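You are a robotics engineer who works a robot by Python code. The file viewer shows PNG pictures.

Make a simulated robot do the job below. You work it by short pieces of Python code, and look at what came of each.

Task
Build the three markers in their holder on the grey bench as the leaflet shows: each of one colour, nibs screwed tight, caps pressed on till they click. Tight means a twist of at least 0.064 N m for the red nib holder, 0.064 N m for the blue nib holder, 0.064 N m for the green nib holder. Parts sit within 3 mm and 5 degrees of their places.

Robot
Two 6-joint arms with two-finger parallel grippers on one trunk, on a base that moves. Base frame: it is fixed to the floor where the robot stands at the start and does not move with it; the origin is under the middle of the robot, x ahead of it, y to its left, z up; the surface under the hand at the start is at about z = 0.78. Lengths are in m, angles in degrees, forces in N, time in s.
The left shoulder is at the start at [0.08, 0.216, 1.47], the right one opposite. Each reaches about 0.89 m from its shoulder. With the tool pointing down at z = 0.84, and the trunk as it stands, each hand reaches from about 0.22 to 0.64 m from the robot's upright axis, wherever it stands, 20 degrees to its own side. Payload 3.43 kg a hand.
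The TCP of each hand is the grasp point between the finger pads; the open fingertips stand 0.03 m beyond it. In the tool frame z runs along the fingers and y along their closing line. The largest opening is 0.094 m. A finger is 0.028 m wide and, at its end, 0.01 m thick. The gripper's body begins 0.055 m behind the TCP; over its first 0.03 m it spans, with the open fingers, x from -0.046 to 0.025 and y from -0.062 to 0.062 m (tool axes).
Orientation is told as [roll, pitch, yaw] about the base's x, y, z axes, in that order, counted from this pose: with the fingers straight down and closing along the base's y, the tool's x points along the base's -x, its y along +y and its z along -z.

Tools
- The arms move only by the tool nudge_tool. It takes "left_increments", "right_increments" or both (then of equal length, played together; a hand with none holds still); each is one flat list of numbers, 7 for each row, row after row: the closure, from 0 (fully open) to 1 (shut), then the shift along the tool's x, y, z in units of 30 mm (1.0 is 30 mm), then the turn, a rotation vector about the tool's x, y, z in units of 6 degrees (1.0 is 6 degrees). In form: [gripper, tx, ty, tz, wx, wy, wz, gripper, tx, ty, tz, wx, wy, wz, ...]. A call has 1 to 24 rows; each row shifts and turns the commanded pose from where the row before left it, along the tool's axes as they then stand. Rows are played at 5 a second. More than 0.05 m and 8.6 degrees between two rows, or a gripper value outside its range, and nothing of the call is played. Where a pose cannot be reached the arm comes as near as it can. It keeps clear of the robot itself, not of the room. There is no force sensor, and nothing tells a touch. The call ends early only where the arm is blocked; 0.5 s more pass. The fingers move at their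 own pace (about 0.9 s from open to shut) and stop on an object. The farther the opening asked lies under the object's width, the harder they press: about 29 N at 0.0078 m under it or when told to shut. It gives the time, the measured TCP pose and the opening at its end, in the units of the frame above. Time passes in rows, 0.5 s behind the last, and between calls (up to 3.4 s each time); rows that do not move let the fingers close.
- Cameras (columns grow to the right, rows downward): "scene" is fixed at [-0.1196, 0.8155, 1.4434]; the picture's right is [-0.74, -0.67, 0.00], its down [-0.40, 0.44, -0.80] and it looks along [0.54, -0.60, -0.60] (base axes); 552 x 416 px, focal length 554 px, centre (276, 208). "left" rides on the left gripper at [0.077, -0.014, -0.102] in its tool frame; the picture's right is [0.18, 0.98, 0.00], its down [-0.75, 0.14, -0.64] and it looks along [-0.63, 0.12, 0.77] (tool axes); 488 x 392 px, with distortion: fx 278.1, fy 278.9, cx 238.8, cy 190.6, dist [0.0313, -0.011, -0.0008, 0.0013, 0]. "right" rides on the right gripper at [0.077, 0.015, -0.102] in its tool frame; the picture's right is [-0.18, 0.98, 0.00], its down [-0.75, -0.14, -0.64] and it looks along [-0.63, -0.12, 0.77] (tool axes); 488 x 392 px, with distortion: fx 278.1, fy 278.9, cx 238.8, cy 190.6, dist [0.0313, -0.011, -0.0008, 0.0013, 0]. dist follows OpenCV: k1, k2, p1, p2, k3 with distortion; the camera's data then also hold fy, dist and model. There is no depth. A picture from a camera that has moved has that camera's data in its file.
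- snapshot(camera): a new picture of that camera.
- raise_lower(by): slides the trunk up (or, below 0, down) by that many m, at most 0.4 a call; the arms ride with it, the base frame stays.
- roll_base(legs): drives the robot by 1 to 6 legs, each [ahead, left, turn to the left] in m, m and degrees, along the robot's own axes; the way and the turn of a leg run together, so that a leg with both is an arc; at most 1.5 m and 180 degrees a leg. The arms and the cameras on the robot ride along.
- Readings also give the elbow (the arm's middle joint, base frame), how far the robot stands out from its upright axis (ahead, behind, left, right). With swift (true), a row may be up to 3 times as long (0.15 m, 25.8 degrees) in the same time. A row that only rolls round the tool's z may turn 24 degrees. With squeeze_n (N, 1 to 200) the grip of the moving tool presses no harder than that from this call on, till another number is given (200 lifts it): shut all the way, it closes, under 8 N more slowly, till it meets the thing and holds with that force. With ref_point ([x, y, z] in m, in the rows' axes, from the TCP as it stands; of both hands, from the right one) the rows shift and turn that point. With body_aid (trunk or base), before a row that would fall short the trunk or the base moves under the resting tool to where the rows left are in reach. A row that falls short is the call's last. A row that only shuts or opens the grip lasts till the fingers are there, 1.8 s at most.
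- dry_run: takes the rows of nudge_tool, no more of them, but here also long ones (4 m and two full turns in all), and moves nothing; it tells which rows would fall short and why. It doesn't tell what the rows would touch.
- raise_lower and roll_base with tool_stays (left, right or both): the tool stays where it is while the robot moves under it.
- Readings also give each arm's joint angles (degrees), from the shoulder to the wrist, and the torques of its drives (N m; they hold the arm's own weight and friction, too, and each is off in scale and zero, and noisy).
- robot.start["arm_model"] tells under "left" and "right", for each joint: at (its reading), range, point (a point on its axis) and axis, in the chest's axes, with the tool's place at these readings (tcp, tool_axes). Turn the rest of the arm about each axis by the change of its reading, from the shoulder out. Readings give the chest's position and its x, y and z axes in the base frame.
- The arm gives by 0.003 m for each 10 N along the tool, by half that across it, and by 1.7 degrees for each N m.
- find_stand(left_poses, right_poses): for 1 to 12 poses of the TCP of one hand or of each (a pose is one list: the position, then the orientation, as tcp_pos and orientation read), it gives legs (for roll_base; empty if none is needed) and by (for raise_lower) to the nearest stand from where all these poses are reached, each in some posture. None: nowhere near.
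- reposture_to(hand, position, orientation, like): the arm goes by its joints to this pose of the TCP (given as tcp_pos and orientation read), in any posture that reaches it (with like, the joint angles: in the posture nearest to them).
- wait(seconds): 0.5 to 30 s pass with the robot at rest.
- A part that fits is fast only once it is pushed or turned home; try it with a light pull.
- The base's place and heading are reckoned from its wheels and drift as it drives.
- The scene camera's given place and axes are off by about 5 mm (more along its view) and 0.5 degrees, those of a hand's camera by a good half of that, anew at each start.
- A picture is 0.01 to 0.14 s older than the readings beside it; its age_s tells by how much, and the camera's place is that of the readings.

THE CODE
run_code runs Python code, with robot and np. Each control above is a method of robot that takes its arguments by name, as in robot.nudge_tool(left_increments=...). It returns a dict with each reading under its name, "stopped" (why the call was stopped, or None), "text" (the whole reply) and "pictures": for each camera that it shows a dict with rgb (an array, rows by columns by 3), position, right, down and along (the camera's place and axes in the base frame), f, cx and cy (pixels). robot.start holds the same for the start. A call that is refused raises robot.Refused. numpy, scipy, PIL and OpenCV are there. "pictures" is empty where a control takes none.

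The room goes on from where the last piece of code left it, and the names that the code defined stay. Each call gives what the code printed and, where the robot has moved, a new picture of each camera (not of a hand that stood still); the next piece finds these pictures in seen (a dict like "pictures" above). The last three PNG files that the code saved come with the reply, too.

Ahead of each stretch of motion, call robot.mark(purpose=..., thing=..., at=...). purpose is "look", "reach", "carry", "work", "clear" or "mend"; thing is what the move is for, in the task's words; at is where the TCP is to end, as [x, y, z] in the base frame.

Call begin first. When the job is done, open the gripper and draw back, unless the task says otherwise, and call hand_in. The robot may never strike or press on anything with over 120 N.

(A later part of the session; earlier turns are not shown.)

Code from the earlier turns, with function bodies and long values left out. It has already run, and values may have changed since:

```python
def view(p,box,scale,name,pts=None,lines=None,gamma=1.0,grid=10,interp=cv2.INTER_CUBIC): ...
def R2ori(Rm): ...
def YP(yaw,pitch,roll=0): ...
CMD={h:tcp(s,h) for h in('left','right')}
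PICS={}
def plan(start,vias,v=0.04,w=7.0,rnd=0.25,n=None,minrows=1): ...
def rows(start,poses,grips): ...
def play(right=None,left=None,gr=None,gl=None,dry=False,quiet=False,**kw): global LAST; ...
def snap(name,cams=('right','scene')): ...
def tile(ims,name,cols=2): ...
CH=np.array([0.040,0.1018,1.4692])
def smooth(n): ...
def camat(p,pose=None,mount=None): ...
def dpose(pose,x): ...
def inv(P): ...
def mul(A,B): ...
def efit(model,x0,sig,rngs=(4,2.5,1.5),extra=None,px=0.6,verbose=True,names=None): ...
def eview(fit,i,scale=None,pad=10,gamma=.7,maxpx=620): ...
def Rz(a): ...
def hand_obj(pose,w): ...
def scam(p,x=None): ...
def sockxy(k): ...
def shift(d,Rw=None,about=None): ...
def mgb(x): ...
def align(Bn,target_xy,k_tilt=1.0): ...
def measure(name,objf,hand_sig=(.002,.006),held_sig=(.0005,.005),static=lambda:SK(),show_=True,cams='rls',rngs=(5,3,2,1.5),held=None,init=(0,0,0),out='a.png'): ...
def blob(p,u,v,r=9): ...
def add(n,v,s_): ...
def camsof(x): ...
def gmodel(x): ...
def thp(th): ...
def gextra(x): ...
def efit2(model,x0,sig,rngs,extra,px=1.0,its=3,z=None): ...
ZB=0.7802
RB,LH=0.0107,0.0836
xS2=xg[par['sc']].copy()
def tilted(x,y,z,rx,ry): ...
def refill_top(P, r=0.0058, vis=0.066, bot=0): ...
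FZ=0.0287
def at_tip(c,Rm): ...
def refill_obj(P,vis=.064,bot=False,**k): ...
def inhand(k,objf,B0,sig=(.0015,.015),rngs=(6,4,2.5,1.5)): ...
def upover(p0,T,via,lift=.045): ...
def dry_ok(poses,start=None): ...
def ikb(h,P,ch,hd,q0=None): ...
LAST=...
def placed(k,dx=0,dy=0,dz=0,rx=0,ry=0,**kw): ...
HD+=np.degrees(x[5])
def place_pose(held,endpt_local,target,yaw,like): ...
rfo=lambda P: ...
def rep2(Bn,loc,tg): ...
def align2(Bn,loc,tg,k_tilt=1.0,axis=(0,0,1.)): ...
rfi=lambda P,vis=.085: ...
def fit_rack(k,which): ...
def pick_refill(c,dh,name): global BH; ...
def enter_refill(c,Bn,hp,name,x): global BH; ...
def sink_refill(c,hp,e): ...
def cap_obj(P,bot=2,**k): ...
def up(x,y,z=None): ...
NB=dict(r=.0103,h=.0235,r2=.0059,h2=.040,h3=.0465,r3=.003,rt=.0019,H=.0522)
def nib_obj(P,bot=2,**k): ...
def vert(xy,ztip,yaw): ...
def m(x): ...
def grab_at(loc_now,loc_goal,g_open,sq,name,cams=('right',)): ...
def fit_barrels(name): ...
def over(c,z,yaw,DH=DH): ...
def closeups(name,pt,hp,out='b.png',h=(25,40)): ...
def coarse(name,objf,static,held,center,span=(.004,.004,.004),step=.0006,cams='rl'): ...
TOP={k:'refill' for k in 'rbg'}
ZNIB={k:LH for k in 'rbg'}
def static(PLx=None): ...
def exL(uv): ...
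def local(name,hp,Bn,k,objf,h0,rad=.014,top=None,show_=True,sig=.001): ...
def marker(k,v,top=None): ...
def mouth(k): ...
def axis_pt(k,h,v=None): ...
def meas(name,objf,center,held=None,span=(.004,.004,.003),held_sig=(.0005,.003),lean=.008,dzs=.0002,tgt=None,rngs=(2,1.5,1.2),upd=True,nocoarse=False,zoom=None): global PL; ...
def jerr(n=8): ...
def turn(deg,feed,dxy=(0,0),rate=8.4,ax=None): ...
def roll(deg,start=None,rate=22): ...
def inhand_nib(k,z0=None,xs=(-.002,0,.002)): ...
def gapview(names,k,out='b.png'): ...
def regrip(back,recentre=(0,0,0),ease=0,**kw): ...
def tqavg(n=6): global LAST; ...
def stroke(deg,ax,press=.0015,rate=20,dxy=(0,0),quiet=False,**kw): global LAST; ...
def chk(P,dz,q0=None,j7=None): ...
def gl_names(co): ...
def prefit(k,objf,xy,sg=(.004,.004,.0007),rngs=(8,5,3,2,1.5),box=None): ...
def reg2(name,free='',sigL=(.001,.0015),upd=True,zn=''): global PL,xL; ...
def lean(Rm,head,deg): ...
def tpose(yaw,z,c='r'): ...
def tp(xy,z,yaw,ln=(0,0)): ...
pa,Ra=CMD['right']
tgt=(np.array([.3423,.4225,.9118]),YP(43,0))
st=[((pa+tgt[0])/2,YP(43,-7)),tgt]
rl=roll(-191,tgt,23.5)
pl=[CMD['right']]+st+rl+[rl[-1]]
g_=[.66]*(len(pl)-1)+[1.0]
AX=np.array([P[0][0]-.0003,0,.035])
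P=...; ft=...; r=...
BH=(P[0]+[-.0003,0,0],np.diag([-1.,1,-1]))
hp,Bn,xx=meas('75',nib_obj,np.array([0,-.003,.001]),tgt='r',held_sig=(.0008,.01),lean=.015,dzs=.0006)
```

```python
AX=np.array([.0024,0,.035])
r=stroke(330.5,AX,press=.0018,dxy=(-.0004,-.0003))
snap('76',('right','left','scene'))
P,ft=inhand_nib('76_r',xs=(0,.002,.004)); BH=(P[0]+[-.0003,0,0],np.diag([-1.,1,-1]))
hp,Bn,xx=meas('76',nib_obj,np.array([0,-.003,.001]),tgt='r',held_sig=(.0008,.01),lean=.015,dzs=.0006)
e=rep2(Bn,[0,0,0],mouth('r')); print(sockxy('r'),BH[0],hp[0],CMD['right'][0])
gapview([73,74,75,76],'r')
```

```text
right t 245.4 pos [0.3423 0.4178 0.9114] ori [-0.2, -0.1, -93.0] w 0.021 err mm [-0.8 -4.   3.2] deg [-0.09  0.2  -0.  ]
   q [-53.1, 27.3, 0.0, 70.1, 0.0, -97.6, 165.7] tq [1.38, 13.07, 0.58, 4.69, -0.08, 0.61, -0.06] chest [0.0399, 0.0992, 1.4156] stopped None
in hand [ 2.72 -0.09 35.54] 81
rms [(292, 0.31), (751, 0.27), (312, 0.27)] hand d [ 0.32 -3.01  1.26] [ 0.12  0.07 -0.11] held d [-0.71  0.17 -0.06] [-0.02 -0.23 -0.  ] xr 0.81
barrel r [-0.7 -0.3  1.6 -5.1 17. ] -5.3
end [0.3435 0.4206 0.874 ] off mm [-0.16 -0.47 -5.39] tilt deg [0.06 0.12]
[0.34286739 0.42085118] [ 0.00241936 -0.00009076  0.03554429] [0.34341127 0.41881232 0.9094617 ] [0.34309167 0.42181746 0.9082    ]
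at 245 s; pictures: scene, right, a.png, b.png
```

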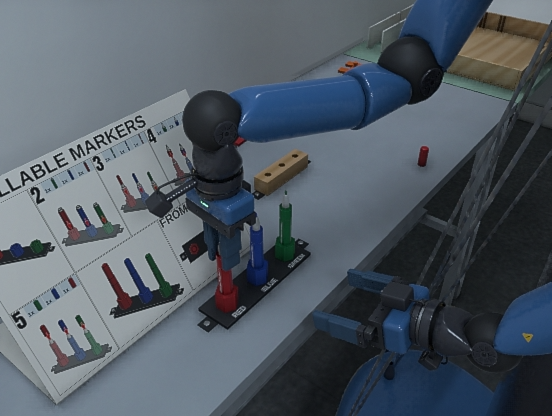

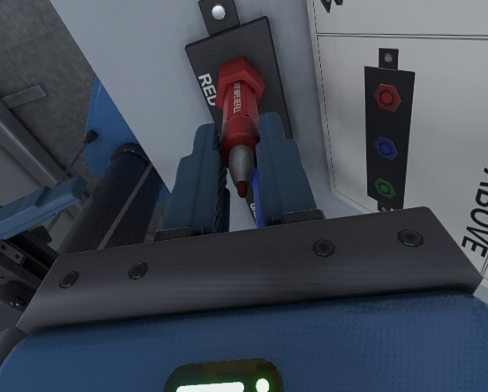

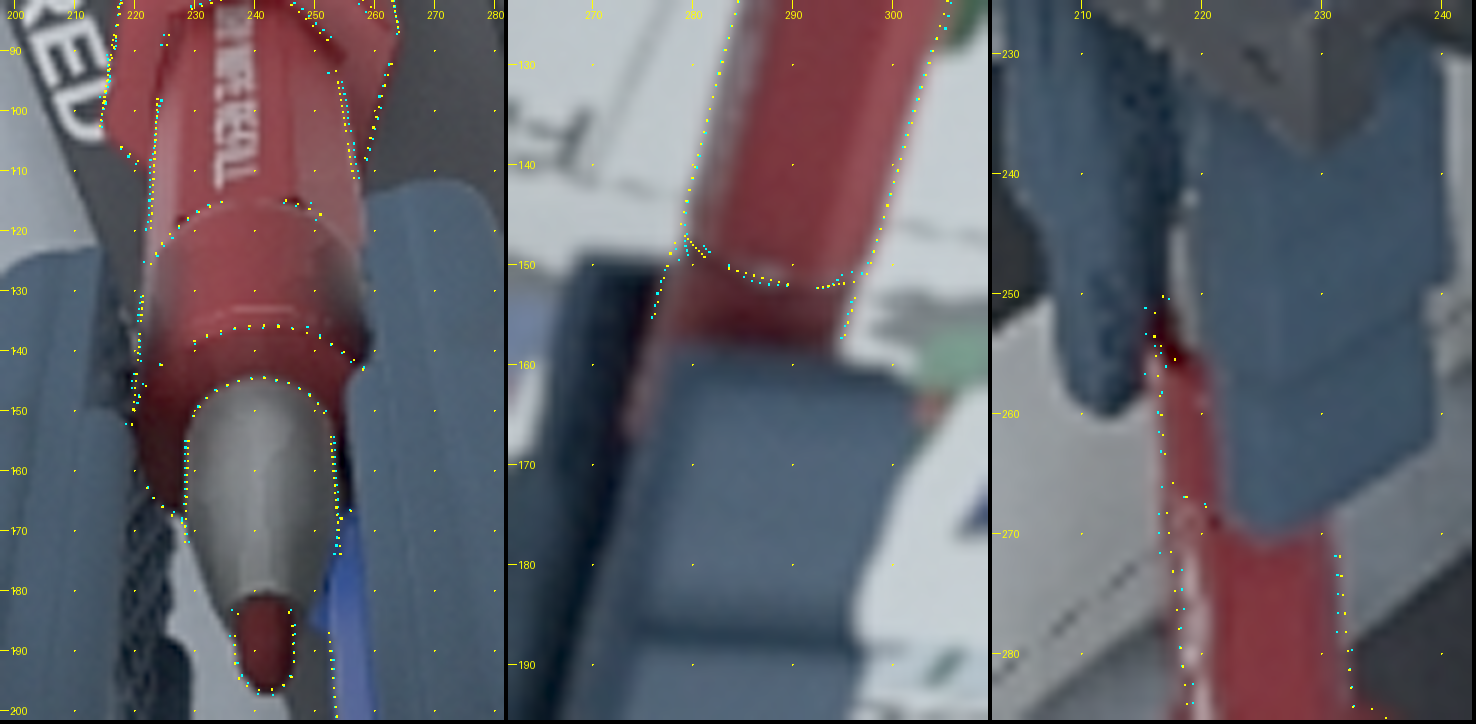

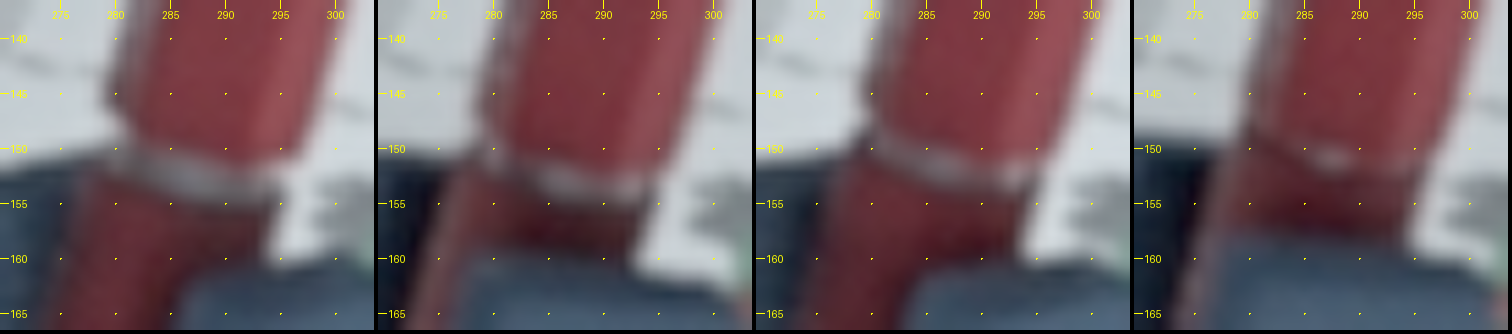

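```python
r=regrip(330.5,recentre=(-.0003,.0014,-.0003),squeeze_n=15); assert not r['stopped']
snap('77',('right','left'))
P,ft=inhand_nib('77_r'); AX=np.array([P[0][0]-.0003,0,.035])
if abs(AX[0])<.0026:
    r=stroke(331,AX,press=.0018)
    snap('78',('right','left','scene'))
    P,ft=inhand_nib('78_r')
    gapview([75,76,77,78],'r')
    T_=tqavg(3)
```

```text
right t 250.8 pos [0.3398 0.4198 0.9091] ori [0.1, 0.1, -122.7] w 0.0206 err mm [-3.  -3.4  1.2] deg [ 0.03 -0.14 -0.2 ]
   q [-53.3, 27.2, 0.0, 70.0, -0.1, -97.1, -164.5] tq [0.45, 13.64, 0.7, 5.22, -0.01, 0.04, -0.05] chest [0.0402, 0.0995, 1.4155] stopped None
in hand [ 0.21 -0.01 35.42] 59
right t 255.2 pos [0.3411 0.4191 0.9076] ori [-0.3, 0.1, -93.5] w 0.0203 err mm [-1.7 -4.1  1.5] deg [0.12 0.29 0.  ]
   q [-53.0, 27.2, 0.0, 69.8, 0.3, -96.9, 166.1] tq [2.66, 13.84, 0.67, 5.34, -0.37, 0.46, 0.14] chest [0.0398, 0.0995, 1.4155] stopped None
in hand [ 0.97 -0.09 34.95] 62
[0.14 0.14 0.13] mean [ 2.087 13.7    0.65   5.51  -0.4    0.4    0.137] t 256.7 [-53.0, 27.2, 0.0, 69.7, 0.4, -97.0, 166.1]
at 257 s; pictures: scene, b.png
```

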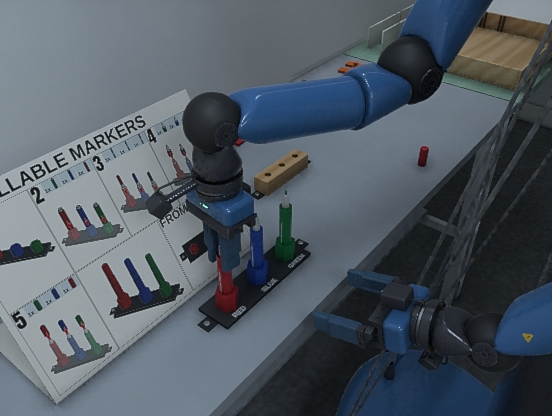

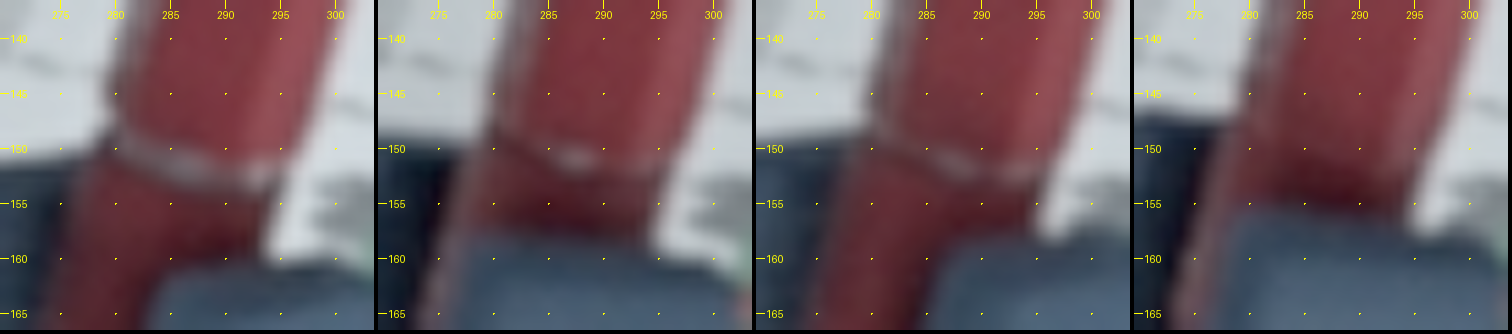

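```python
TOP['r']='nib'
CAP={'r':np.array([.330,-.162]),'b':np.array([.5537,-.2995]),'g':np.array([.640,.279])}
CP=dict(r=.0092,h=.045)
def j6(P,dz,j7=0):
    q_,e_=chk(P,dz,j7=j7); return (int(q_[0]),int(q_[3]),round(q_[5]),float(e_))
for dz in (0,.03,.05,.07):
    print('dz',dz)
    for c in 'rb':
        print('  ',c,'grasp',j6(vert(CAP[c],ZB+.010,0),dz),'pre',j6(vert(CAP[c],ZB+.055,0),dz),'over',j6(vert(mouth(c),.9285+.01,60),dz))
    print('   pass g',j6(vert([.37,.27],.935+.01,60),dz))
    for yaw,pit in ((70,-25),(60,-25),(50,-20),(40,-15)):
        Rm=YP(yaw,pit); print('   g',yaw,pit,j6(at_tip([*CAP['g'],ZB+.014],Rm),dz),'over',j6(at_tip([*mouth('g')[:2],.9285+.014],Rm),dz))
tile([view(PICS['56_s'],(15,290,200,400),8,None,gamma=.8)],'a.png',1)
```

```text
dz 0
   r grasp (50, 115, -86, 0.0) pre (50, 124, -94, 0.0) over (-53, 78, -107, 0.0)
   b grasp (51, 76, -88, 0.0) pre (51, 85, -97, 0.0) over (-49, 95, -113, 0.0)
   pass g (-42, 109, -115, 9.45)
   g 70 -25 (-12, 53, -60, 0.0) over (-42, 124, -91, 0.0)
   g 60 -25 (-14, 56, -58, 0.0) over (-46, 124, -91, 0.0)
   g 50 -20 (-16, 54, -61, 0.0) over (-48, 121, -98, 0.0)
   g 40 -15 (-18, 49, -64, 0.0) over (-49, 118, -105, 0.0)
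dz 0.03
   r grasp (51, 109, -81, 0.0) pre (50, 118, -89, 0.0) over (-53, 74, -102, 0.0)
   b grasp (51, 69, -83, 0.0) pre (51, 79, -91, 0.0) over (-49, 91, -108, 0.0)
   pass g (-42, 105, -113, 0.0)
   g 70 -25 (-12, 42, -52, 0.0) over (-42, 119, -85, 0.0)
   g 60 -25 (-14, 46, -51, 0.0) over (-46, 119, -85, 0.0)
   g 50 -20 (-16, 44, -53, 0.0) over (-48, 117, -92, 0.0)
   g 40 -15 (-18, 37, -56, 0.0) over (-49, 114, -99, 0.0)
dz 0.05
   r grasp (51, 105, -78, 0.0) pre (50, 114, -85, 0.0) over (-53, 71, -99, 0.0)
   b grasp (51, 64, -78, 0.0) pre (51, 75, -88, 0.0) over (-49, 89, -105, 0.0)
   pass g (-42, 102, -109, 0.0)
   g 70 -25 (-12, 31, -46, 0.0) over (-42, 116, -81, 0.0)
   g 60 -25 (-14, 37, -45, 0.0) over (-46, 116, -81, 0.0)
   g 50 -20 (-16, 34, -47, 0.0) over (-48, 114, -89, 0.0)
   g 40 -15 (-18, 24, -47, 0.0) over (-49, 111, -96, 0.0)
dz 0.07
   r grasp (51, 101, -74, 0.0) pre (51, 110, -82, 0.0) over (-53, 67, -95, 0.0)
   b grasp (51, 58, -74, 0.0) pre (51, 70, -84, 0.0) over (-49, 86, -101, 0.0)
   pass g (-42, 99, -106, 0.0)
   g 70 -25 (-12, 12, -35, 3.74) over (-42, 113, -78, 0.0)
   g 60 -25 (-14, 22, -36, 0.0) over (-46, 113, -78, 0.0)
   g 50 -20 (-16, 12, -34, 1.0) over (-48, 111, -85, 0.0)
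   g 40 -15 (-18, 12, -38, 8.6) over (-49, 108, -92, 0.0)
at 257 s; pictures: a.png
```

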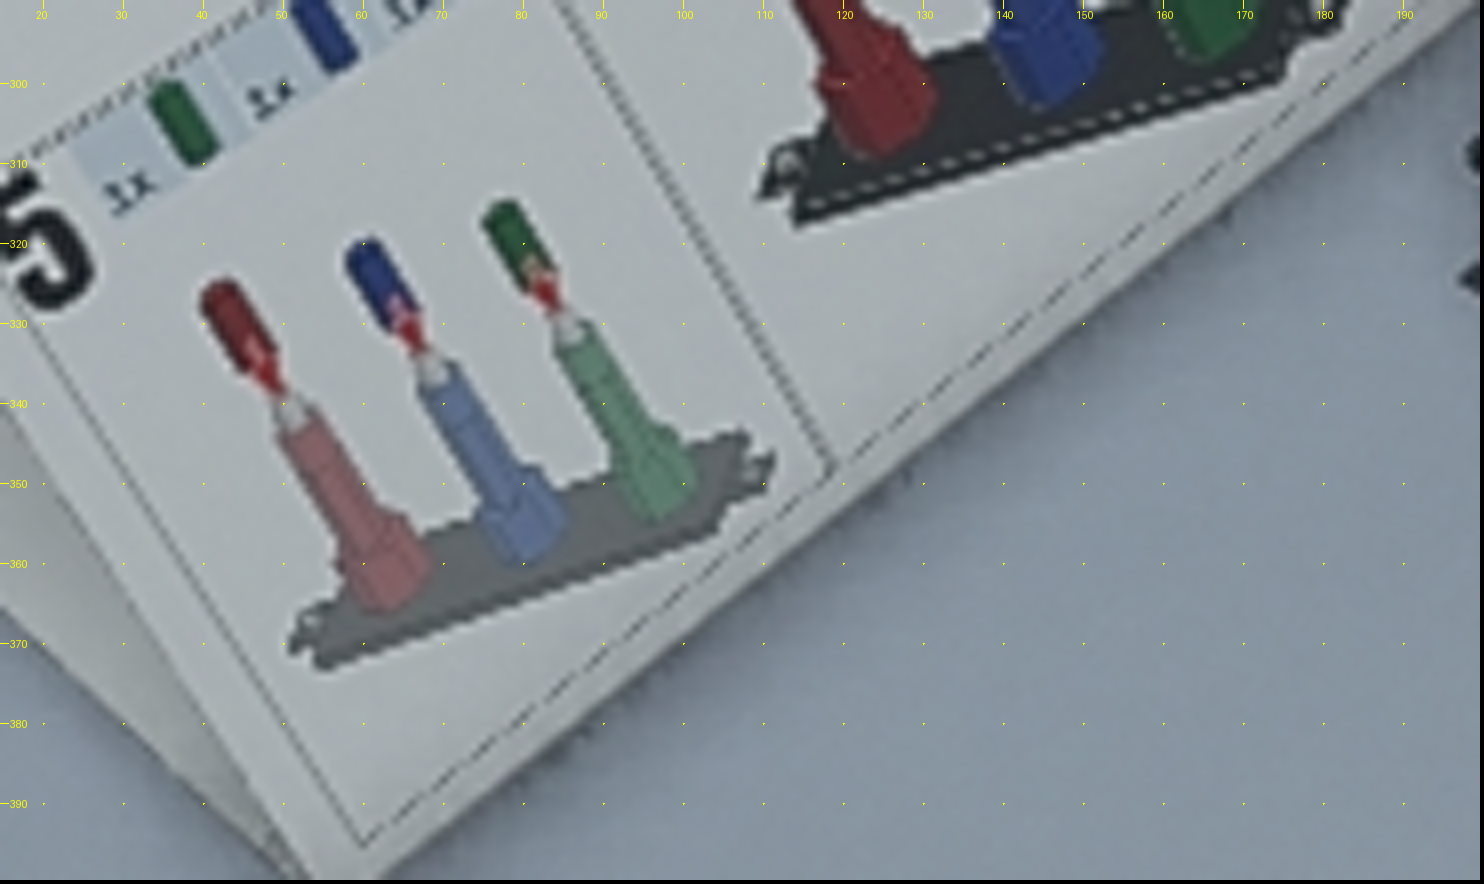

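```python
def check(pl):
    qq=np.array(LAST['right_joint angles']); out=[]
    for Q in pl:
        qq,e=ikb('right',Q,CH,HD,qq); out.append(np.r_[qq,e])
    out=np.array(out); print(len(pl),'rows; min',out.min(0).round(0),'max',out.max(0).round(1)); return out
pa,Ra=CMD['right']
pre=vert(CAP['r'],ZB+.053,-60)
vias=[(pa+[0,0,.062],Ra),(np.array([.385,.28,.966]),lean(YP(-80,0),55,7)),(np.array([.39,.1,.935]),lean(YP(-72,0),40,6)),(pre[0]+[.008,.03,.018],YP(-61,0)),pre]
pl=plan(CMD['right'],vias,v=.04,w=7); o_=check(pl)
print(np.array([np.r_[Q[0]+Q[1]@[0,0,FZ]] for Q in pl]).round(3))
r=play(right=pl,gr=.55,dry=True); assert 'every row' in r['text']
robot.mark(purpose='clear',thing='red nib holder',at=[float(v) for v in CMD['right'][0]])
r=play(right=[CMD['right']],gr=.55)
robot.mark(purpose='reach',thing='red cap',at=[float(v) for v in pre[0]])
r=play(right=pl,gr=.55)
snap('79',('right','left','scene'))
loc,ft,hp=prefit('79_r',cap_obj,CAP['r'])
tile([eview(ft,0)],'a.png',1)
```

```text
19 rows; min [ -53.  -32.    0.   71.   -1. -110.   29.    0.] max [ 50.9  28.1   0.  131.1   1.3 -93.5 166.2   0. ]
[[ 0.343  0.423  0.892]
 [ 0.343  0.422  0.921]
 [ 0.349  0.402  0.938]
 [ 0.361  0.366  0.939]
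 [ 0.372  0.329  0.938]
 [ 0.38   0.292  0.935]
 [ 0.386  0.254  0.932]
 [ 0.389  0.216  0.926]
 [ 0.39   0.178  0.919]
 [ 0.389  0.139  0.912]
 [ 0.386  0.101  0.905]
 [ 0.382  0.064  0.897]
 [ 0.375  0.026  0.888]
 [ 0.366 -0.011  0.88 ]
 [ 0.357 -0.049  0.871]
 [ 0.349 -0.086  0.862]
 [ 0.34  -0.123  0.853]
 [ 0.333 -0.149  0.841]
 [ 0.33  -0.162  0.833]]
DRY 19 right hand would fall short: row 16, 17, 18, 19 (row 16: the arm would meet the robot's body; short by 0.03 m and 2.0 degrees; no clear posture reaches the last pose from here; it does with the base 0.141 m ahead and 0.141 to the left; it does with the tool turned by [-29.0, 8.0, 0.0] degrees about the base axes; with body_aid the robot looks for a place from which the rows are in reach)
Traceback (most recent call last):
  File "code139", line 11, in <module>
    r=play(right=pl,gr=.55,dry=True); assert 'every row' in r['text']
                                             ^^^^^^^^^^^^^^^^^^^^^^^^
AssertionError
at 257 s; pictures: scene
```

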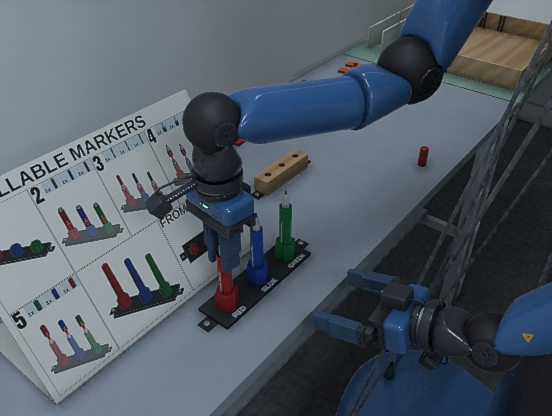

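```python
def try_(Ps,pre_=None):
    seq=(pre_ if pre_ is not None else [vias[0],vias[1],(np.array([.43,.05,.93]),YP(-70,0))])+list(Ps)
    r=robot.dry_run(right_increments=rows(CMD['right'],seq,np.ones(len(seq)))); return r['text']
for hd,tl in ((150,10),(150,15),(150,20),(150,25),(90,15),(90,25),(-90,15),(-90,25),(180,15),(180,20),(210,20),(120,20),(-30,20)):
    Rm=lean(YP(-60,0),hd,tl); G=at_tip([*CAP['r'],ZB+.013],Rm); Pq=(G[0]+[0,0,.04],Rm)
    print(hd,tl,chk(Pq,0,j7=30),chk(G,0,j7=30)[0][[0,1]],try_([Pq,G])[:95])
```

```text
150 10 (array([  50.7,  -23.6,    0. ,  119.3,   -0.2, -105.7,   28.7]), np.float64(0.0)) [ 50.7 -23.1] right hand would fall short: row 4, 5 (row 4: the arm would meet the robot's body; short by 0.1
150 15 (array([  50.6,  -20.4,    0. ,  116.3,   -0.3, -110.9,   28.8]), np.float64(0.0)) [ 50.6 -19.9] right hand would fall short: row 4, 5 (row 4: the arm would meet the robot's body; short by 0.1
150 20 (array([  50.5,  -17.5,    0. ,  113. ,   -0.4, -115. ,   28.9]), np.float64(2.03)) [ 50.5 -16.7] right hand would fall short: row 4, 5 (row 4: the arm would meet the robot's body; short by 0.1
150 25 (array([  50.5,  -16.4,    0. ,  110.1,   -0.5, -115. ,   28.9]), np.float64(15.98)) [ 50.5 -13.6] right hand would fall short: row 4, 5 (row 4: the arm would meet the robot's body; short by 0.1
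90 15 (array([  65.5,  -24. ,    0. ,  118.8,   10.7, -105.4,   15.9]), np.float64(0.0)) [ 65.5 -23.4] right hand would fall short: row 4, 5 (row 4: the arm would meet the robot's body; short by 0.1
90 25 (array([  72. ,  -19.2,    0. ,  113. ,   16.2, -113.2,   11.4]), np.float64(0.0)) [ 72.  -18.5] right hand would fall short: row 4, 5 (row 4: the arm would meet the robot's body; short by 0.1
-90 15 (array([ 30.3, -34. ,   0. , 124.3, -14.8, -87.5,  49.5]), np.float64(0.0)) [ 30.3 -32.9] right hand would fall short: row 4, 5 (row 4: the arm would meet the robot's body; short by 0.0
-90 25 (array([ 15.1, -34.1,   0. , 121.9, -24.9, -89.9,  65. ]), np.float64(0.0)) [ 15.1 -32.7] right hand would fall short: row 4, 5 (row 4: the arm would meet the robot's body; short by 0.0
180 15 (array([  42.8,  -21.5,    0. ,  117.1,   -6.2, -109.4,   35.3]), np.float64(0.0)) [ 42.8 -20.9] right hand would fall short: row 4, 5 (row 4: the arm would meet the robot's body; short by 0.0
180 20 (array([  41. ,  -18.5,    0. ,  113.9,   -7.9, -113.9,   36.5]), np.float64(0.0)) [ 41. -18.] right hand would fall short: row 4, 5 (row 4: the arm would meet the robot's body; short by 0.0
210 20 (array([  32.2,  -22.1,    0. ,  116.4,  -14.2, -108.8,   44.5]), np.float64(0.0)) [ 32.2 -21.4] right hand would fall short: row 4, 5 (row 4: the arm would meet the robot's body; short by 0.0
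120 20 (array([  60.1,  -18.3,    0. ,  113.7,    7.1, -114.2,   21.2]), np.float64(0.0)) [ 60.1 -17.8] right hand would fall short: row 4, 5 (row 4: the arm would meet the robot's body; short by 0.1
-30 20 (array([ 52.4, -43.6,   0. , 126.8,   1.1, -63.2,  26.8]), np.float64(0.0)) [ 52.4 -41.7] right hand would fall short: row 4, 5 (row 4: the arm would meet the robot's body; short by 0.0
at 257 s; pictures: scene
```

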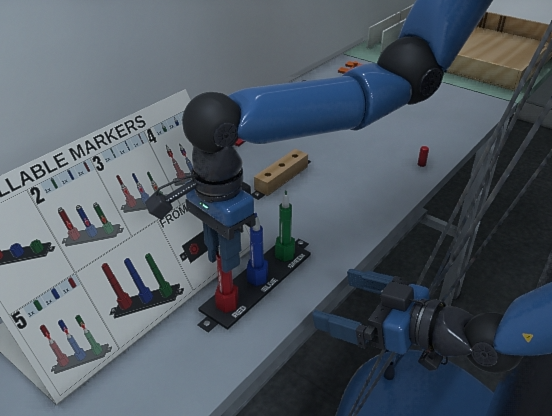

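```python
def capgrasp(xy,yaw,pit,hc=.028,zc=.015,z0=ZB):
    Rm=YP(yaw,pit); return np.r_[xy,z0+hc]-Rm@[0,0,zc],Rm
for yaw in (-75,-90,-105,-120,-135):
    for tl in (24,28,32,36):
        G=capgrasp(CAP['r'],yaw,-tl); Pq=(G[0]+G[1]@[0,0,-.045],G[1])
        tx=try_([(np.array([.39,-.05,.89]),G[1]),Pq,G])
        print(yaw,tl,chk(G,0,j7=30)[0],tx[:40],tx[tx.find('short by'):][:35] if 'short by' in tx else '')
        if 'every' in tx: break
```

```text
-75 24 [ 19.9 -36.6   0.  116.3 -24.  -74.4  80.1] right hand would fall short: row 6 (row  short by 0.044 m and 0.0 degrees; n
-75 28 [ 13.3 -36.7   0.  115.1 -28.6 -75.6  87.7] every row is in reach 
-90 24 [ 18.6 -33.    0.  114.8 -24.2 -82.9  94.2] right hand would fall short: row 6 (row  short by 0.03 m and 0.0 degrees; no
-90 28 [ 13.1 -32.6   0.  113.3 -27.9 -84.8 100. ] every row is in reach 
-105 24 [ 19.8 -29.4   0.  113.  -23.2 -90.1 106. ] right hand would fall short: row 6 (row  short by 0.022 m and 0.0 degrees; n
-105 28 [ 15.3 -28.5   0.  111.2 -26.3 -92.4 110.4] right hand would fall short: row 4 (row  short by 0.016 m and 8.0 degrees; a
-105 32 [ 11.2 -27.5   0.  109.2 -29.2 -95.  114.2] right hand would fall short: row 4 (row  short by 0.047 m and 20.0 degrees; 
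-105 36 [  7.5 -26.3   0.  107.  -31.9 -97.7 117.5] right hand would fall short: row 4 (row  short by 0.062 m and 28.0 degrees; 
-120 24 [ 22.5 -26.    0.  111.  -21.4 -96.1 116.8] right hand would fall short: row 4, 6 (r short by 0.049 m and 24.0 degrees; 
-120 28 [ 18.9 -24.7   0.  109.  -24.1 -98.7 120. ] right hand would fall short: row 4, 5 (r short by 0.064 m and 32.0 degrees; 
-120 32 [  15.6  -23.4    0.   106.8  -26.7 -101.3  122.8] right hand would fall short: row 4, 5 (r short by 0.07 m and 37.0 degrees; a
-120 36 [  12.7  -21.9    0.   104.2  -29.  -103.9  125.2] right hand would fall short: row 4, 5 (r short by 0.078 m and 42.0 degrees; 
-135 24 [  26.2  -22.9    0.   109.1  -19.  -101.   127.1] right hand would fall short: row 4, 5, 6 short by 0.069 m and 41.0 degrees; 
-135 28 [  23.3  -21.3    0.   106.8  -21.3 -103.8  129.5] right hand would fall short: row 4, 5 (r short by 0.076 m and 47.0 degrees; 
-135 32 [  20.7  -19.7    0.   104.3  -23.5 -106.5  131.4] right hand would fall short: row 4, 5 (r short by 0.082 m and 52.0 degrees; 
-135 36 [  18.5  -18.     0.   101.5  -25.6 -109.1  133.1] right hand would fall short: row 4, 5 (r short by 0.088 m and 57.0 degrees;
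at 257 s; pictures: scene
```

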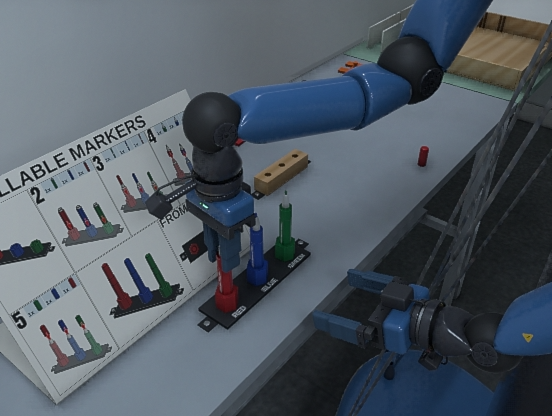

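```python
G=capgrasp(CAP['r'],-78,-30); pre=(G[0]+G[1]@[0,0,-.045],G[1]); print(pre[0])
pa,Ra=CMD['right']
vias=[(pa+[0,0,.062],Ra),(np.array([.385,.28,.966]),lean(YP(-85,0),55,7)),(np.array([.40,.10,.925]),lean(YP(-78,-8),20,5)),(np.array([.365,-.04,.888]),YP(-78,-24)),pre]
pl=plan(CMD['right'],vias,v=.04,w=7); o_=check(pl)
seq=pl[1::2]+[pre,G,(G[0]+[0,0,.04],G[1]),capgrasp((.40,-.03),-40,-30,z0=.87),capgrasp((.43,.12),20,-30,z0=.91),capgrasp((.385,.27),62,-30,z0=.938),capgrasp(mouth('r')[:2],76,-30,z0=.935),capgrasp(mouth('r')[:2],76,-30,z0=.885)]
print(robot.dry_run(right_increments=rows(CMD['right'],seq,np.ones(len(seq))))['text']); o2=check(seq); print(o2[-8:].round(0))
r=play(right=pl,gr=.55,dry=True)
```

```text
[ 0.32376265 -0.13265557  0.86016152]
18 rows; min [ -53.  -37.    0.   71.  -30. -112.  100.    0.] max [ -0.7  28.    0.  123.2   0.  -89.4 166.2   0. ]
every row is in reach
17 rows; min [ -53.  -37.    0.   76.  -31. -112.   -4.    0.] max [  9.9  28.    0.  130.2   2.3 -74.  165.9   0. ]
[[ -1. -37.   0. 122. -30. -89. 100.   0.]
 [ 10. -36.   0. 114. -31. -79.  94.   0.]
 [ 10. -37.   0. 122. -30. -84.  91.   0.]
 [-22. -30.   0. 127. -30. -93.  79.   0.]
 [-29. -22.   0. 130. -14. -81.  27.   0.]
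 [-40.  -8.   0. 124.   1. -86.  -2.   0.]
 [-52.  11.   0. 102.   2. -83.  -4.   0.]
 [-52.   9.   0.  95.   2. -74.  -4.   0.]]
DRY 18 every row is in reach
at 257 s; pictures: scene
```

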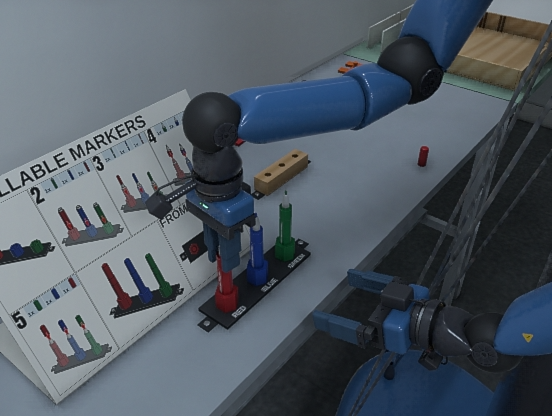

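```python
robot.mark(purpose='clear',thing='red nib holder',at=[float(v) for v in CMD['right'][0]])
r=play(right=[CMD['right']],gr=.55)
robot.mark(purpose='reach',thing='red cap',at=[float(v) for v in pre[0]])
r=play(right=pl,gr=.55)
snap('79',('right','left','scene'))
loc,ft,hp=prefit('79_r',cap_obj,CAP['r'])
tile([eview(ft,0)],'a.png',1)
```

```text
right t 257.7 pos [0.3414 0.4194 0.9073] ori [0.0, -0.2, -93.6] w 0.0427 err mm [-1.4 -3.8  1.2] deg [-0.2   0.01 -0.1 ]
   q [-53.2, 27.4, 0.0, 69.4, -0.1, -97.1, 166.3] tq [0.15, 13.65, 0.61, 5.35, -0.02, 0.02, 0.0] chest [0.0403, 0.0997, 1.4155] stopped None
right t 261.7 pos [ 0.3225 -0.1392  0.8611] ori [-0.1, -29.8, -78.3] w 0.0427 err mm [-1.3 -6.5  0.9] deg [ 0.18  0.13 -0.35]
   q [1.9, -37.7, 0.0, 122.0, -29.6, -88.0, 97.8] tq [0.0, -2.28, 0.67, 5.01, -0.49, -0.19, 0.04] chest [0.0402, 0.0997, 1.4155] stopped None
rms px [(87, 0.4)]
x=-0.0002±0.0001; y=-0.0051±0.0005; z=0.0017±0.0004; rx=0.0005±0.0020; ry=0.0001±0.0018; rz=-0.0000±0.0020
loc mm [19.08  1.24 83.25]
at 262 s; pictures: scene, right, a.png
```

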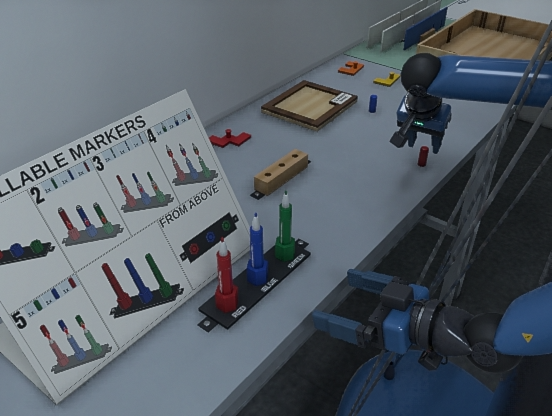

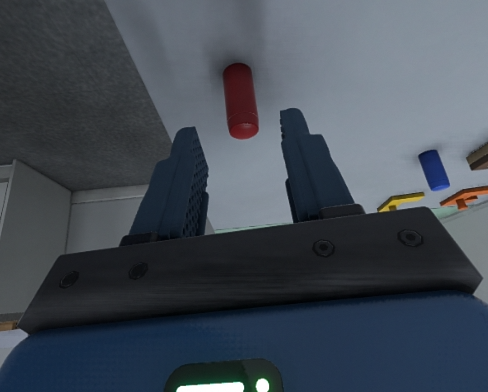

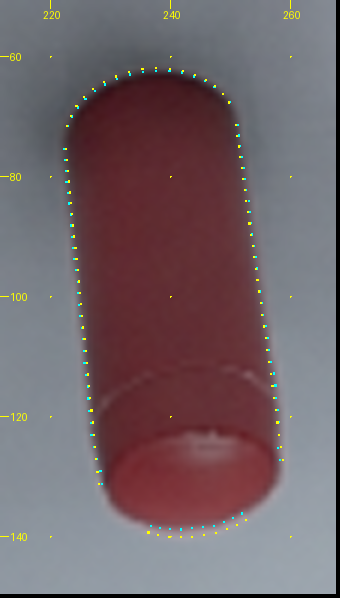

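```python
def cap_obj(P,bot=2,**k):
    d=dict(CP,**k); c=d.get('c',.001)
    return dict(pose=P,prims=[dict(k='cyl',r=d['r'],z0=0,z1=d['h']-c,bot=bot,top=0),dict(k='cyl',r=d['r'],r1=d['r']-c,z0=d['h']-c,z1=d['h'],bot=0,top=1,side=0)])
p=PICS['79_r']
def m_(x):
    hp=dpose(p['cmd'],x[:6]); ob=cap_obj(up(*(CAP['r']+x[6:8])),r=x[8],h=x[9],c=x[10])
    return [(camat(p,hp),[ob,hand_obj(hp,p['w'])]),(scam(PICS['79_s'],xS2),[ob])]
xx,sd,ft=efit(m_,[0,-.003,0,0,0,0,0,0,.0092,.045,.001],[.004,.004,.0008,.002,.002,.002,.004,.004,.0004,.003,.0007],rngs=(5,3,2,1.5),names='x y z rx ry rz cx cy r h c'.split())
tile([eview(ft,0),eview(ft,1)],'a.png',2)
hp=dpose(p['cmd'],xx[:6]); loc=mul(inv(hp),up(*(CAP['r']+xx[6:8]))); print(loc[0]*1000)
```

```text
rms px [(108, 0.18), (24, 0.16)]
x=-0.0012±0.0005; y=-0.0066±0.0013; z=-0.0000±0.0007; rx=-0.0002±0.0020; ry=0.0002±0.0017; rz=-0.0000±0.0020; cx=-0.0012±0.0005; cy=-0.0003±0.0009; r=0.0093±0.0001; h=0.0423±0.0003; c=0.0008±0.0001
[19.35191922  1.3327237  81.1375046 ]
at 262 s; pictures: a.png
```

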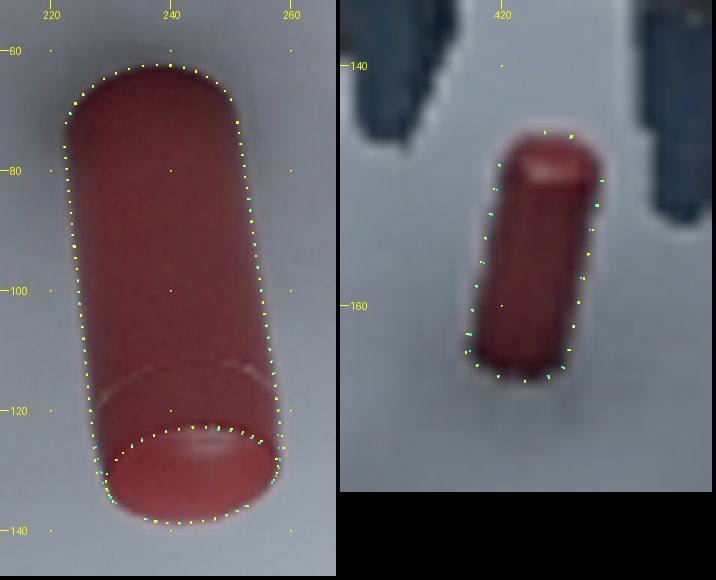

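```python
CP=dict(r=.0093,h=.0423,c=.0008)
def grab2(loc0,goal_,name,sq=200,g=.55,n=5,cams=('right','scene')):
    p_,R_=CMD['right']; dl=np.array(loc0)-goal_
    pl=[(p_+R_@(dl*[min(1,1.5*u),min(1,1.7*u),u]),R_) for u in smooth(n)]
    pl=pl+[pl[-1]]*2; g_=[g]*(len(pl)-1)+[1.0]
    r=robot.dry_run(right_increments=rows(CMD['right'],pl,np.array(g_))); print(r['text']); assert 'every row' in r['text']
    r=play(right=pl,gr=g_,squeeze_n=sq); snap(name,cams); return r
goal_=np.array([.0135,0,.0384]); p_,R_=CMD['right']
robot.mark(purpose='reach',thing='red cap',at=[float(v) for v in p_+R_@(loc[0]-goal_)])
r=grab2(loc[0],goal_,'80')
P,ft=inhand('80_r',cap_obj,(goal_,R_.T),sig=(.002,.012),rngs=(5,3,2,1.5)); print((P[0]*1000).round(2),np.degrees((R_@P[1])[:2,2]).round(2))
tile([eview(ft,0)],'a.png',1)
```

```text
every row is in reach
right t 264.1 pos [ 0.3252 -0.1526  0.8199] ori [-0.1, -29.9, -78.3] w 0.0186 err mm [-3.3 -4.3 -0.3] deg [ 0.08  0.11 -0.35]
   q [8.2, -35.8, 0.0, 113.7, -30.4, -79.3, 95.6] tq [0.37, -1.75, 0.64, 5.04, -0.42, -0.03, -0.02] chest [0.0402, 0.0995, 1.4155] stopped None
rms px [(73, 0.25)]
x=-0.0023±0.0003; y=0.0003±0.0001; z=0.0000±0.0004; rx=-0.0049±0.0071; ry=-0.0163±0.0067; rz=0.0000±0.0010
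[11.17  0.33 38.4 ] [-0.43  0.86]
at 264 s; pictures: scene, right, a.png
```

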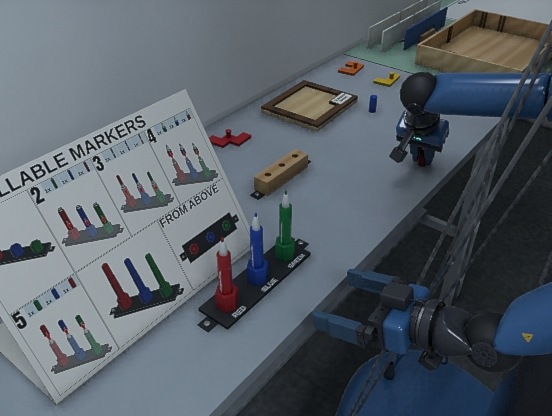

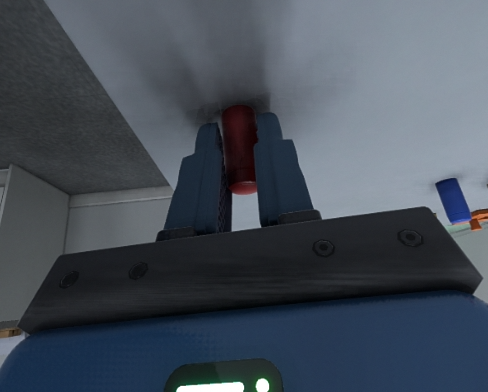

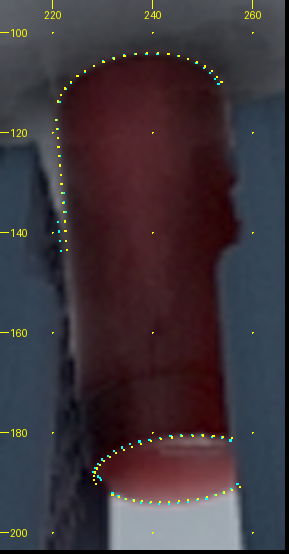

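```python
BH=(P[0],R_.T); Rcap=R_.copy()
xx,ft=reg2('79','r',zn='r')
def ntip(k): return axis_pt(k,ZNIB[k]+NB['H'])
def ctop(k): return axis_pt(k,ZNIB[k]+NB['h'])
def cp(xy,z,yaw,ln=(0,0),dh=(0,0,0)):
    y0=R2ori(Rcap)[2]; Rm=lean(Rz(yaw-y0)@Rcap,*ln); return (np.r_[xy,z]-Rm@BH[0]-dh,Rm)
print(ntip('r'),ctop('r'))
DH=np.array([0.0005,-.002,-.0008])
goal=cp(ntip('r')[:2],ntip('r')[2]+.005,76,dh=DH)
pa,Ra=CMD['right']
vias=[(pa+[.002,.008,.04],Ra),cp((.395,-.04),.865,-42),cp((.43,.11),.91,15),cp((.385,.27),.942,60),cp(ntip('r')[:2]+[.002,-.012],.942,76),goal]
pl=plan(CMD['right'],vias,v=.044,w=8.4); o_=check(pl)
print(np.array([Q[0]+Q[1]@BH[0] for Q in pl[-12:]]).round(3))
r=robot.dry_run(right_increments=rows(CMD['right'],pl[-24:],np.ones(len(pl[-24:])))); print(r['text']); assert 'every row' in r['text']
robot.mark(purpose='carry',thing='red cap',at=[float(v) for v in goal[0]])
r=play(right=pl,gr=1.0)
snap('81',('right','left','scene'))
hp,Bn,xx=meas('81',cap_obj,DH,tgt='r',held_sig=(.0007,.012),zoom=LH+.05)
e=rep2(Bn,[0,0,0],ntip('r'))
```

```text
rms px [(463, 0.29), (381, 0.26)]
dL [-0.3   0.11  0.  ] [ 0.    0.04 -0.01] dS [ 0.02  0.15 -0.09] dZNIB [-0.92  0.    0.  ]
r [-0.7 -0.4  1.5 -3.4 16.3] -2.3
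b [-1.1  1.   0.8 10.5 15.9] 0.6
g [ 1.  -0.1  1.3  4.8 -4. ] -5.2
[0.34433244 0.42089565 0.92405634] [0.34386294 0.420799   0.89526308]
23 rows; min [-52. -36.   0. 101. -30. -92.  -5.   0.] max [  5.6  10.2   0.  130.5   2.6 -81.4  96.2   0. ]
[[0.422 0.09  0.903]
 [0.422 0.115 0.91 ]
 [0.419 0.142 0.916]
 [0.413 0.169 0.922]
 [0.406 0.199 0.928]
 [0.397 0.228 0.933]
 [0.388 0.26  0.938]
 [0.378 0.296 0.941]
 [0.367 0.336 0.942]
 [0.355 0.378 0.942]
 [0.346 0.41  0.94 ]
 [0.344 0.423 0.93 ]]
every row is in reach
right t 269.2 pos [0.3403 0.4106 0.9685] ori [0.3, -30.0, 75.6] w 0.0186 err mm [-1.6 -3.  -0.2] deg [ 0.06  0.25 -0.25]
   q [-52.1, 9.9, 0.0, 101.4, 2.3, -81.5, -3.8] tq [1.01, 9.36, 0.65, 6.09, 0.07, 0.72, -0.04] chest [0.0402, 0.0994, 1.4155] stopped None
rms [(172, 0.36), (832, 0.28), (388, 0.28)] hand d [ 1.23 -0.8  -1.18] [-0.03  0.15  0.  ] held d [-0.31 -0.19  0.65] [-0.38 -0.1   0.22] xr 0.26
barrel r [-0.7 -0.4  1.  -5.5 18.8] -1.2
end [0.3453 0.4226 0.9283] off mm [0.53 1.4  4.8 ] tilt deg [ 0.55 -0.17]
at 269 s; pictures: scene, right, a.png
```

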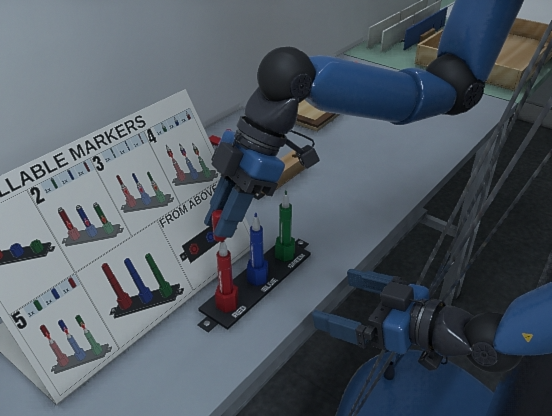

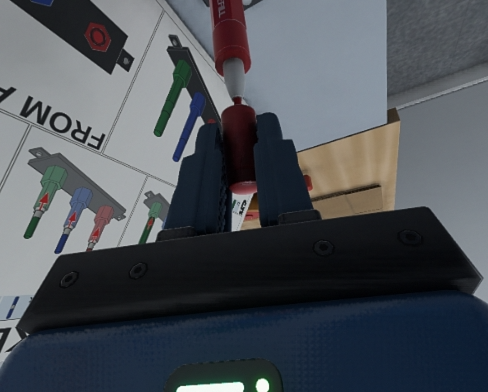

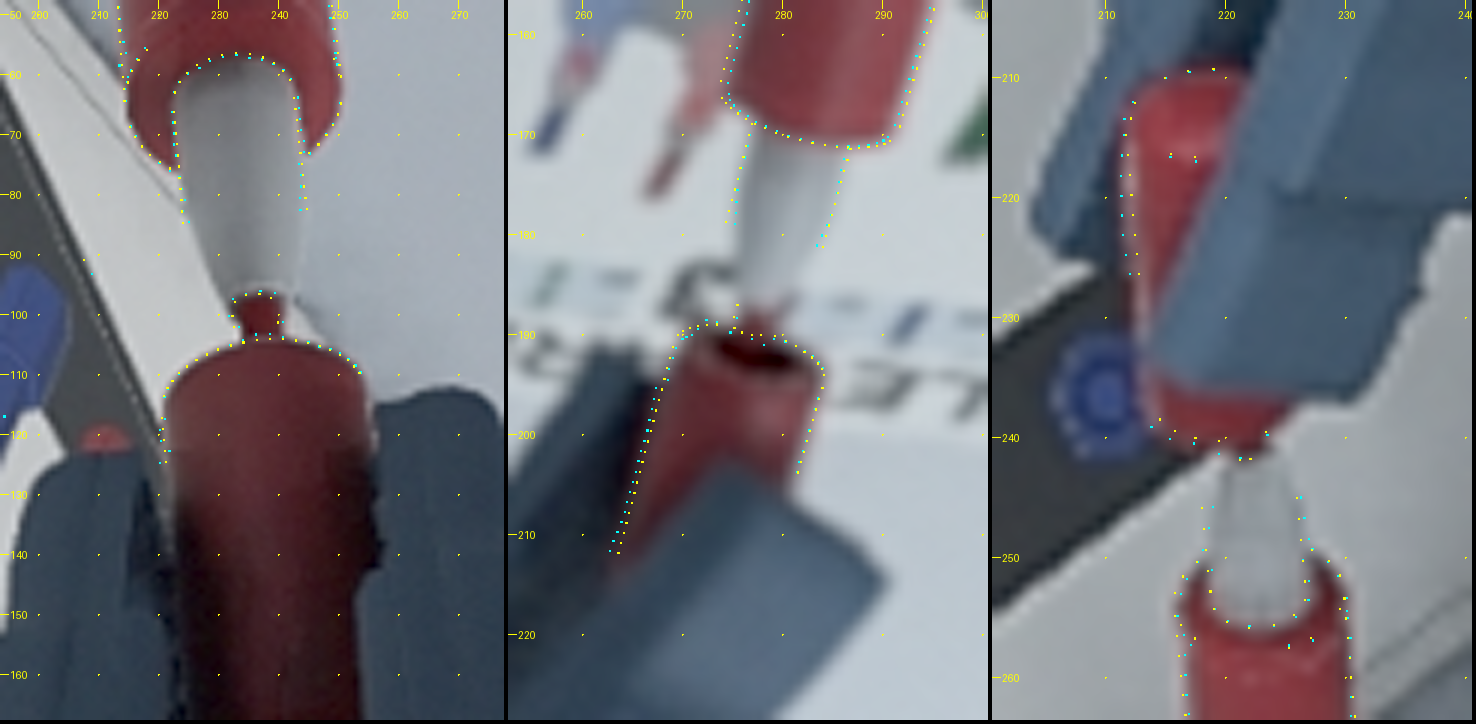

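```python
BH=dpose(BH,xx[6:12]*[1,.5,1,.5,.5,0])
dzt=ctop('r')[2]+.005-e[2]; print(dzt)
pl=[shift([-.0011,-.0011,z]) for z in (-.002,-.006,-.012,-.018,-.023,-.0265,dzt)]
robot.mark(purpose='carry',thing='red cap',at=[float(v) for v in pl[-1][0]])
r=play(right=pl,gr=1.0)
snap('82',('right','left','scene'))
hp,Bn,xx=meas('82',cap_obj,xx[:3],tgt='r',held_sig=(.0005,.006),zoom=LH+.027,lean=.012)
e=rep2(Bn,[0,0,0],ctop('r')); print(sockxy('r'))
```

```text
-0.0285933379010338
right t 271.0 pos [0.3388 0.4086 0.9407] ori [0.3, -30.0, 75.5] w 0.0186 err mm [-2.  -3.9  0.6] deg [ 0.06  0.25 -0.35]
   q [-52.2, 8.7, 0.0, 97.8, 2.3, -76.7, -3.9] tq [0.3, 9.41, 0.6, 5.95, 0.02, 0.72, 0.0] chest [0.0403, 0.0996, 1.4155] stopped None
rms [(246, 0.37), (792, 0.28), (341, 0.27)] hand d [ 1.09 -1.03 -0.77] [ 0.17  0.32 -0.1 ] held d [-0.32 -0.23 -0.08] [-0.12 -0.1   0.07] xr 0.62
barrel r [-1.  -0.5  0.7 -8.5 18.3] 0.2
end [0.3441 0.4216 0.9003] off mm [0.31 0.35 5.9 ] tilt deg [ 0.58 -0.39]
[0.34286739 0.42085118]
at 271 s; pictures: scene, right, a.png
```

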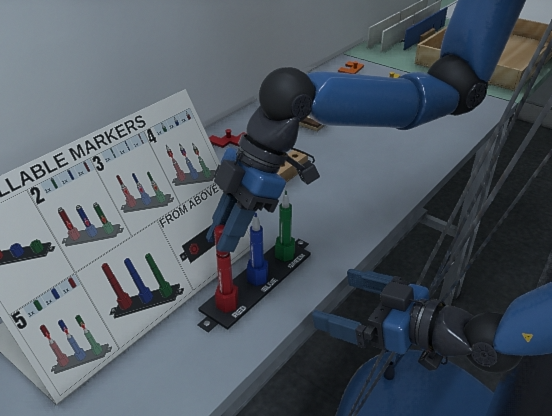

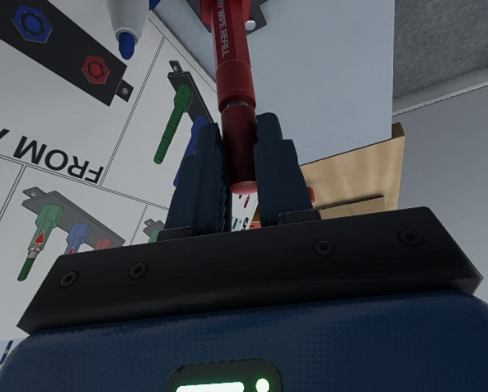

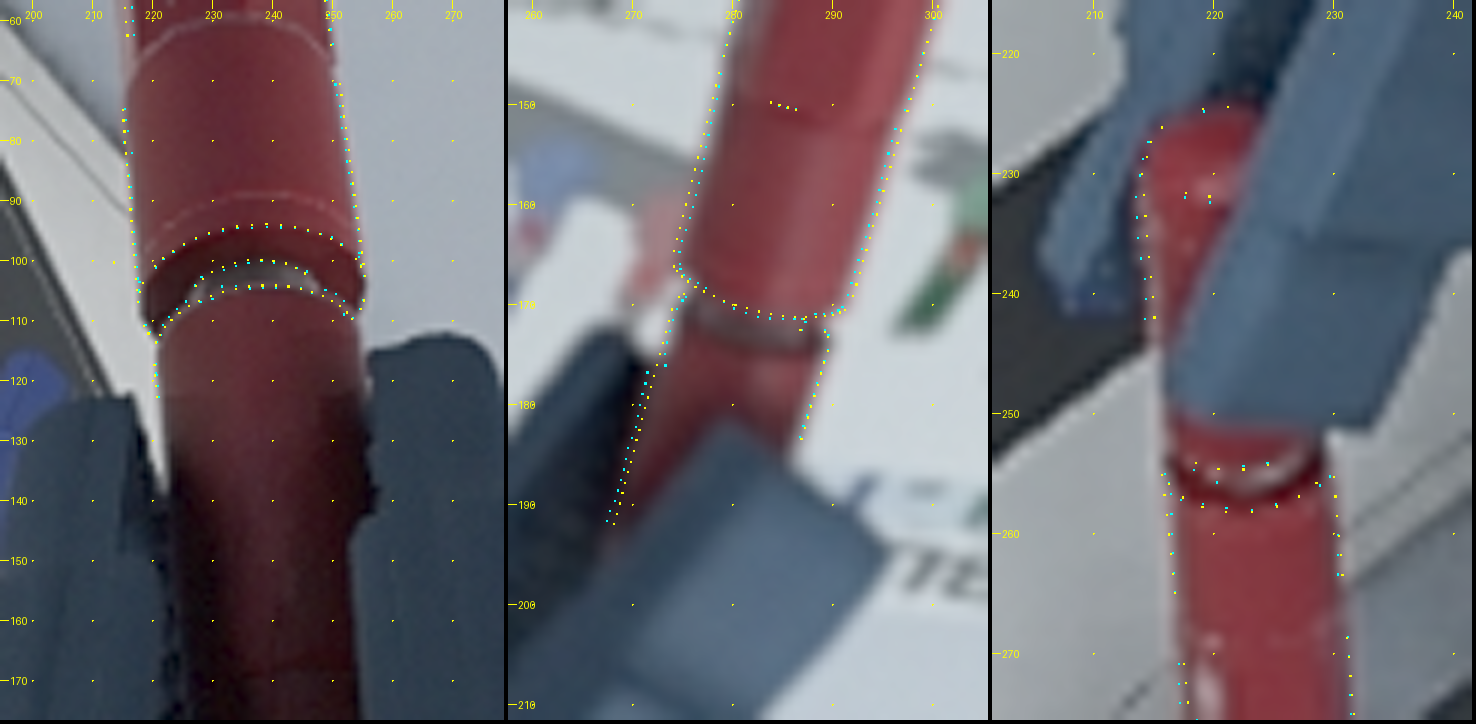

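```python
pl=[shift([-.0004,-.0003,z]) for z in (-.003,-.006,-.009,-.0118)]
robot.mark(purpose='work',thing='red cap',at=[float(v) for v in pl[-1][0]])
r=play(right=pl,gr=1.0)
snap('83',('right','left','scene'))
hp,Bn,xx=meas('83',cap_obj,xx[:3]+[0,0,.005],tgt='r',held_sig=(.001,.008),zoom=LH+.027,lean=.012,dzs=.0005)
e=rep2(Bn,[0,0,0],ctop('r'))
tile([view(PICS[f'{n}_r'],(205,50,275,130),8,None,gamma=.55) for n in (82,83)],'b.png',2)
```

```text
right t 272.1 pos [0.3371 0.4091 0.9369] ori [0.0, -30.4, 75.6] w 0.0186 err mm [-3.3 -3.1  8.6] deg [ 0.39 -0.1  -0.4 ]
   q [-52.4, 8.4, 0.0, 97.1, 2.0, -75.1, -3.8] tq [-0.74, 4.56, 0.66, 1.92, 0.14, -0.46, 0.08] chest [0.0385, 0.099, 1.4187] stopped None
rms [(264, 0.36), (756, 0.28), (309, 0.26)] hand d [ 1.01 -0.33  5.26] [0.27 0.34 0.01] held d [ 0.33 -0.22 -0.25] [-0.16 -0.16  0.09] xr 0.11
barrel r [ -1.3  -0.6   0.4 -12.   16.4] 0.3
end [0.3435 0.4215 0.8944] off mm [ 0.09 -0.12  0.26] tilt deg [ 0.62 -0.55]
at 272 s; pictures: scene, right, a.png, b.png
```

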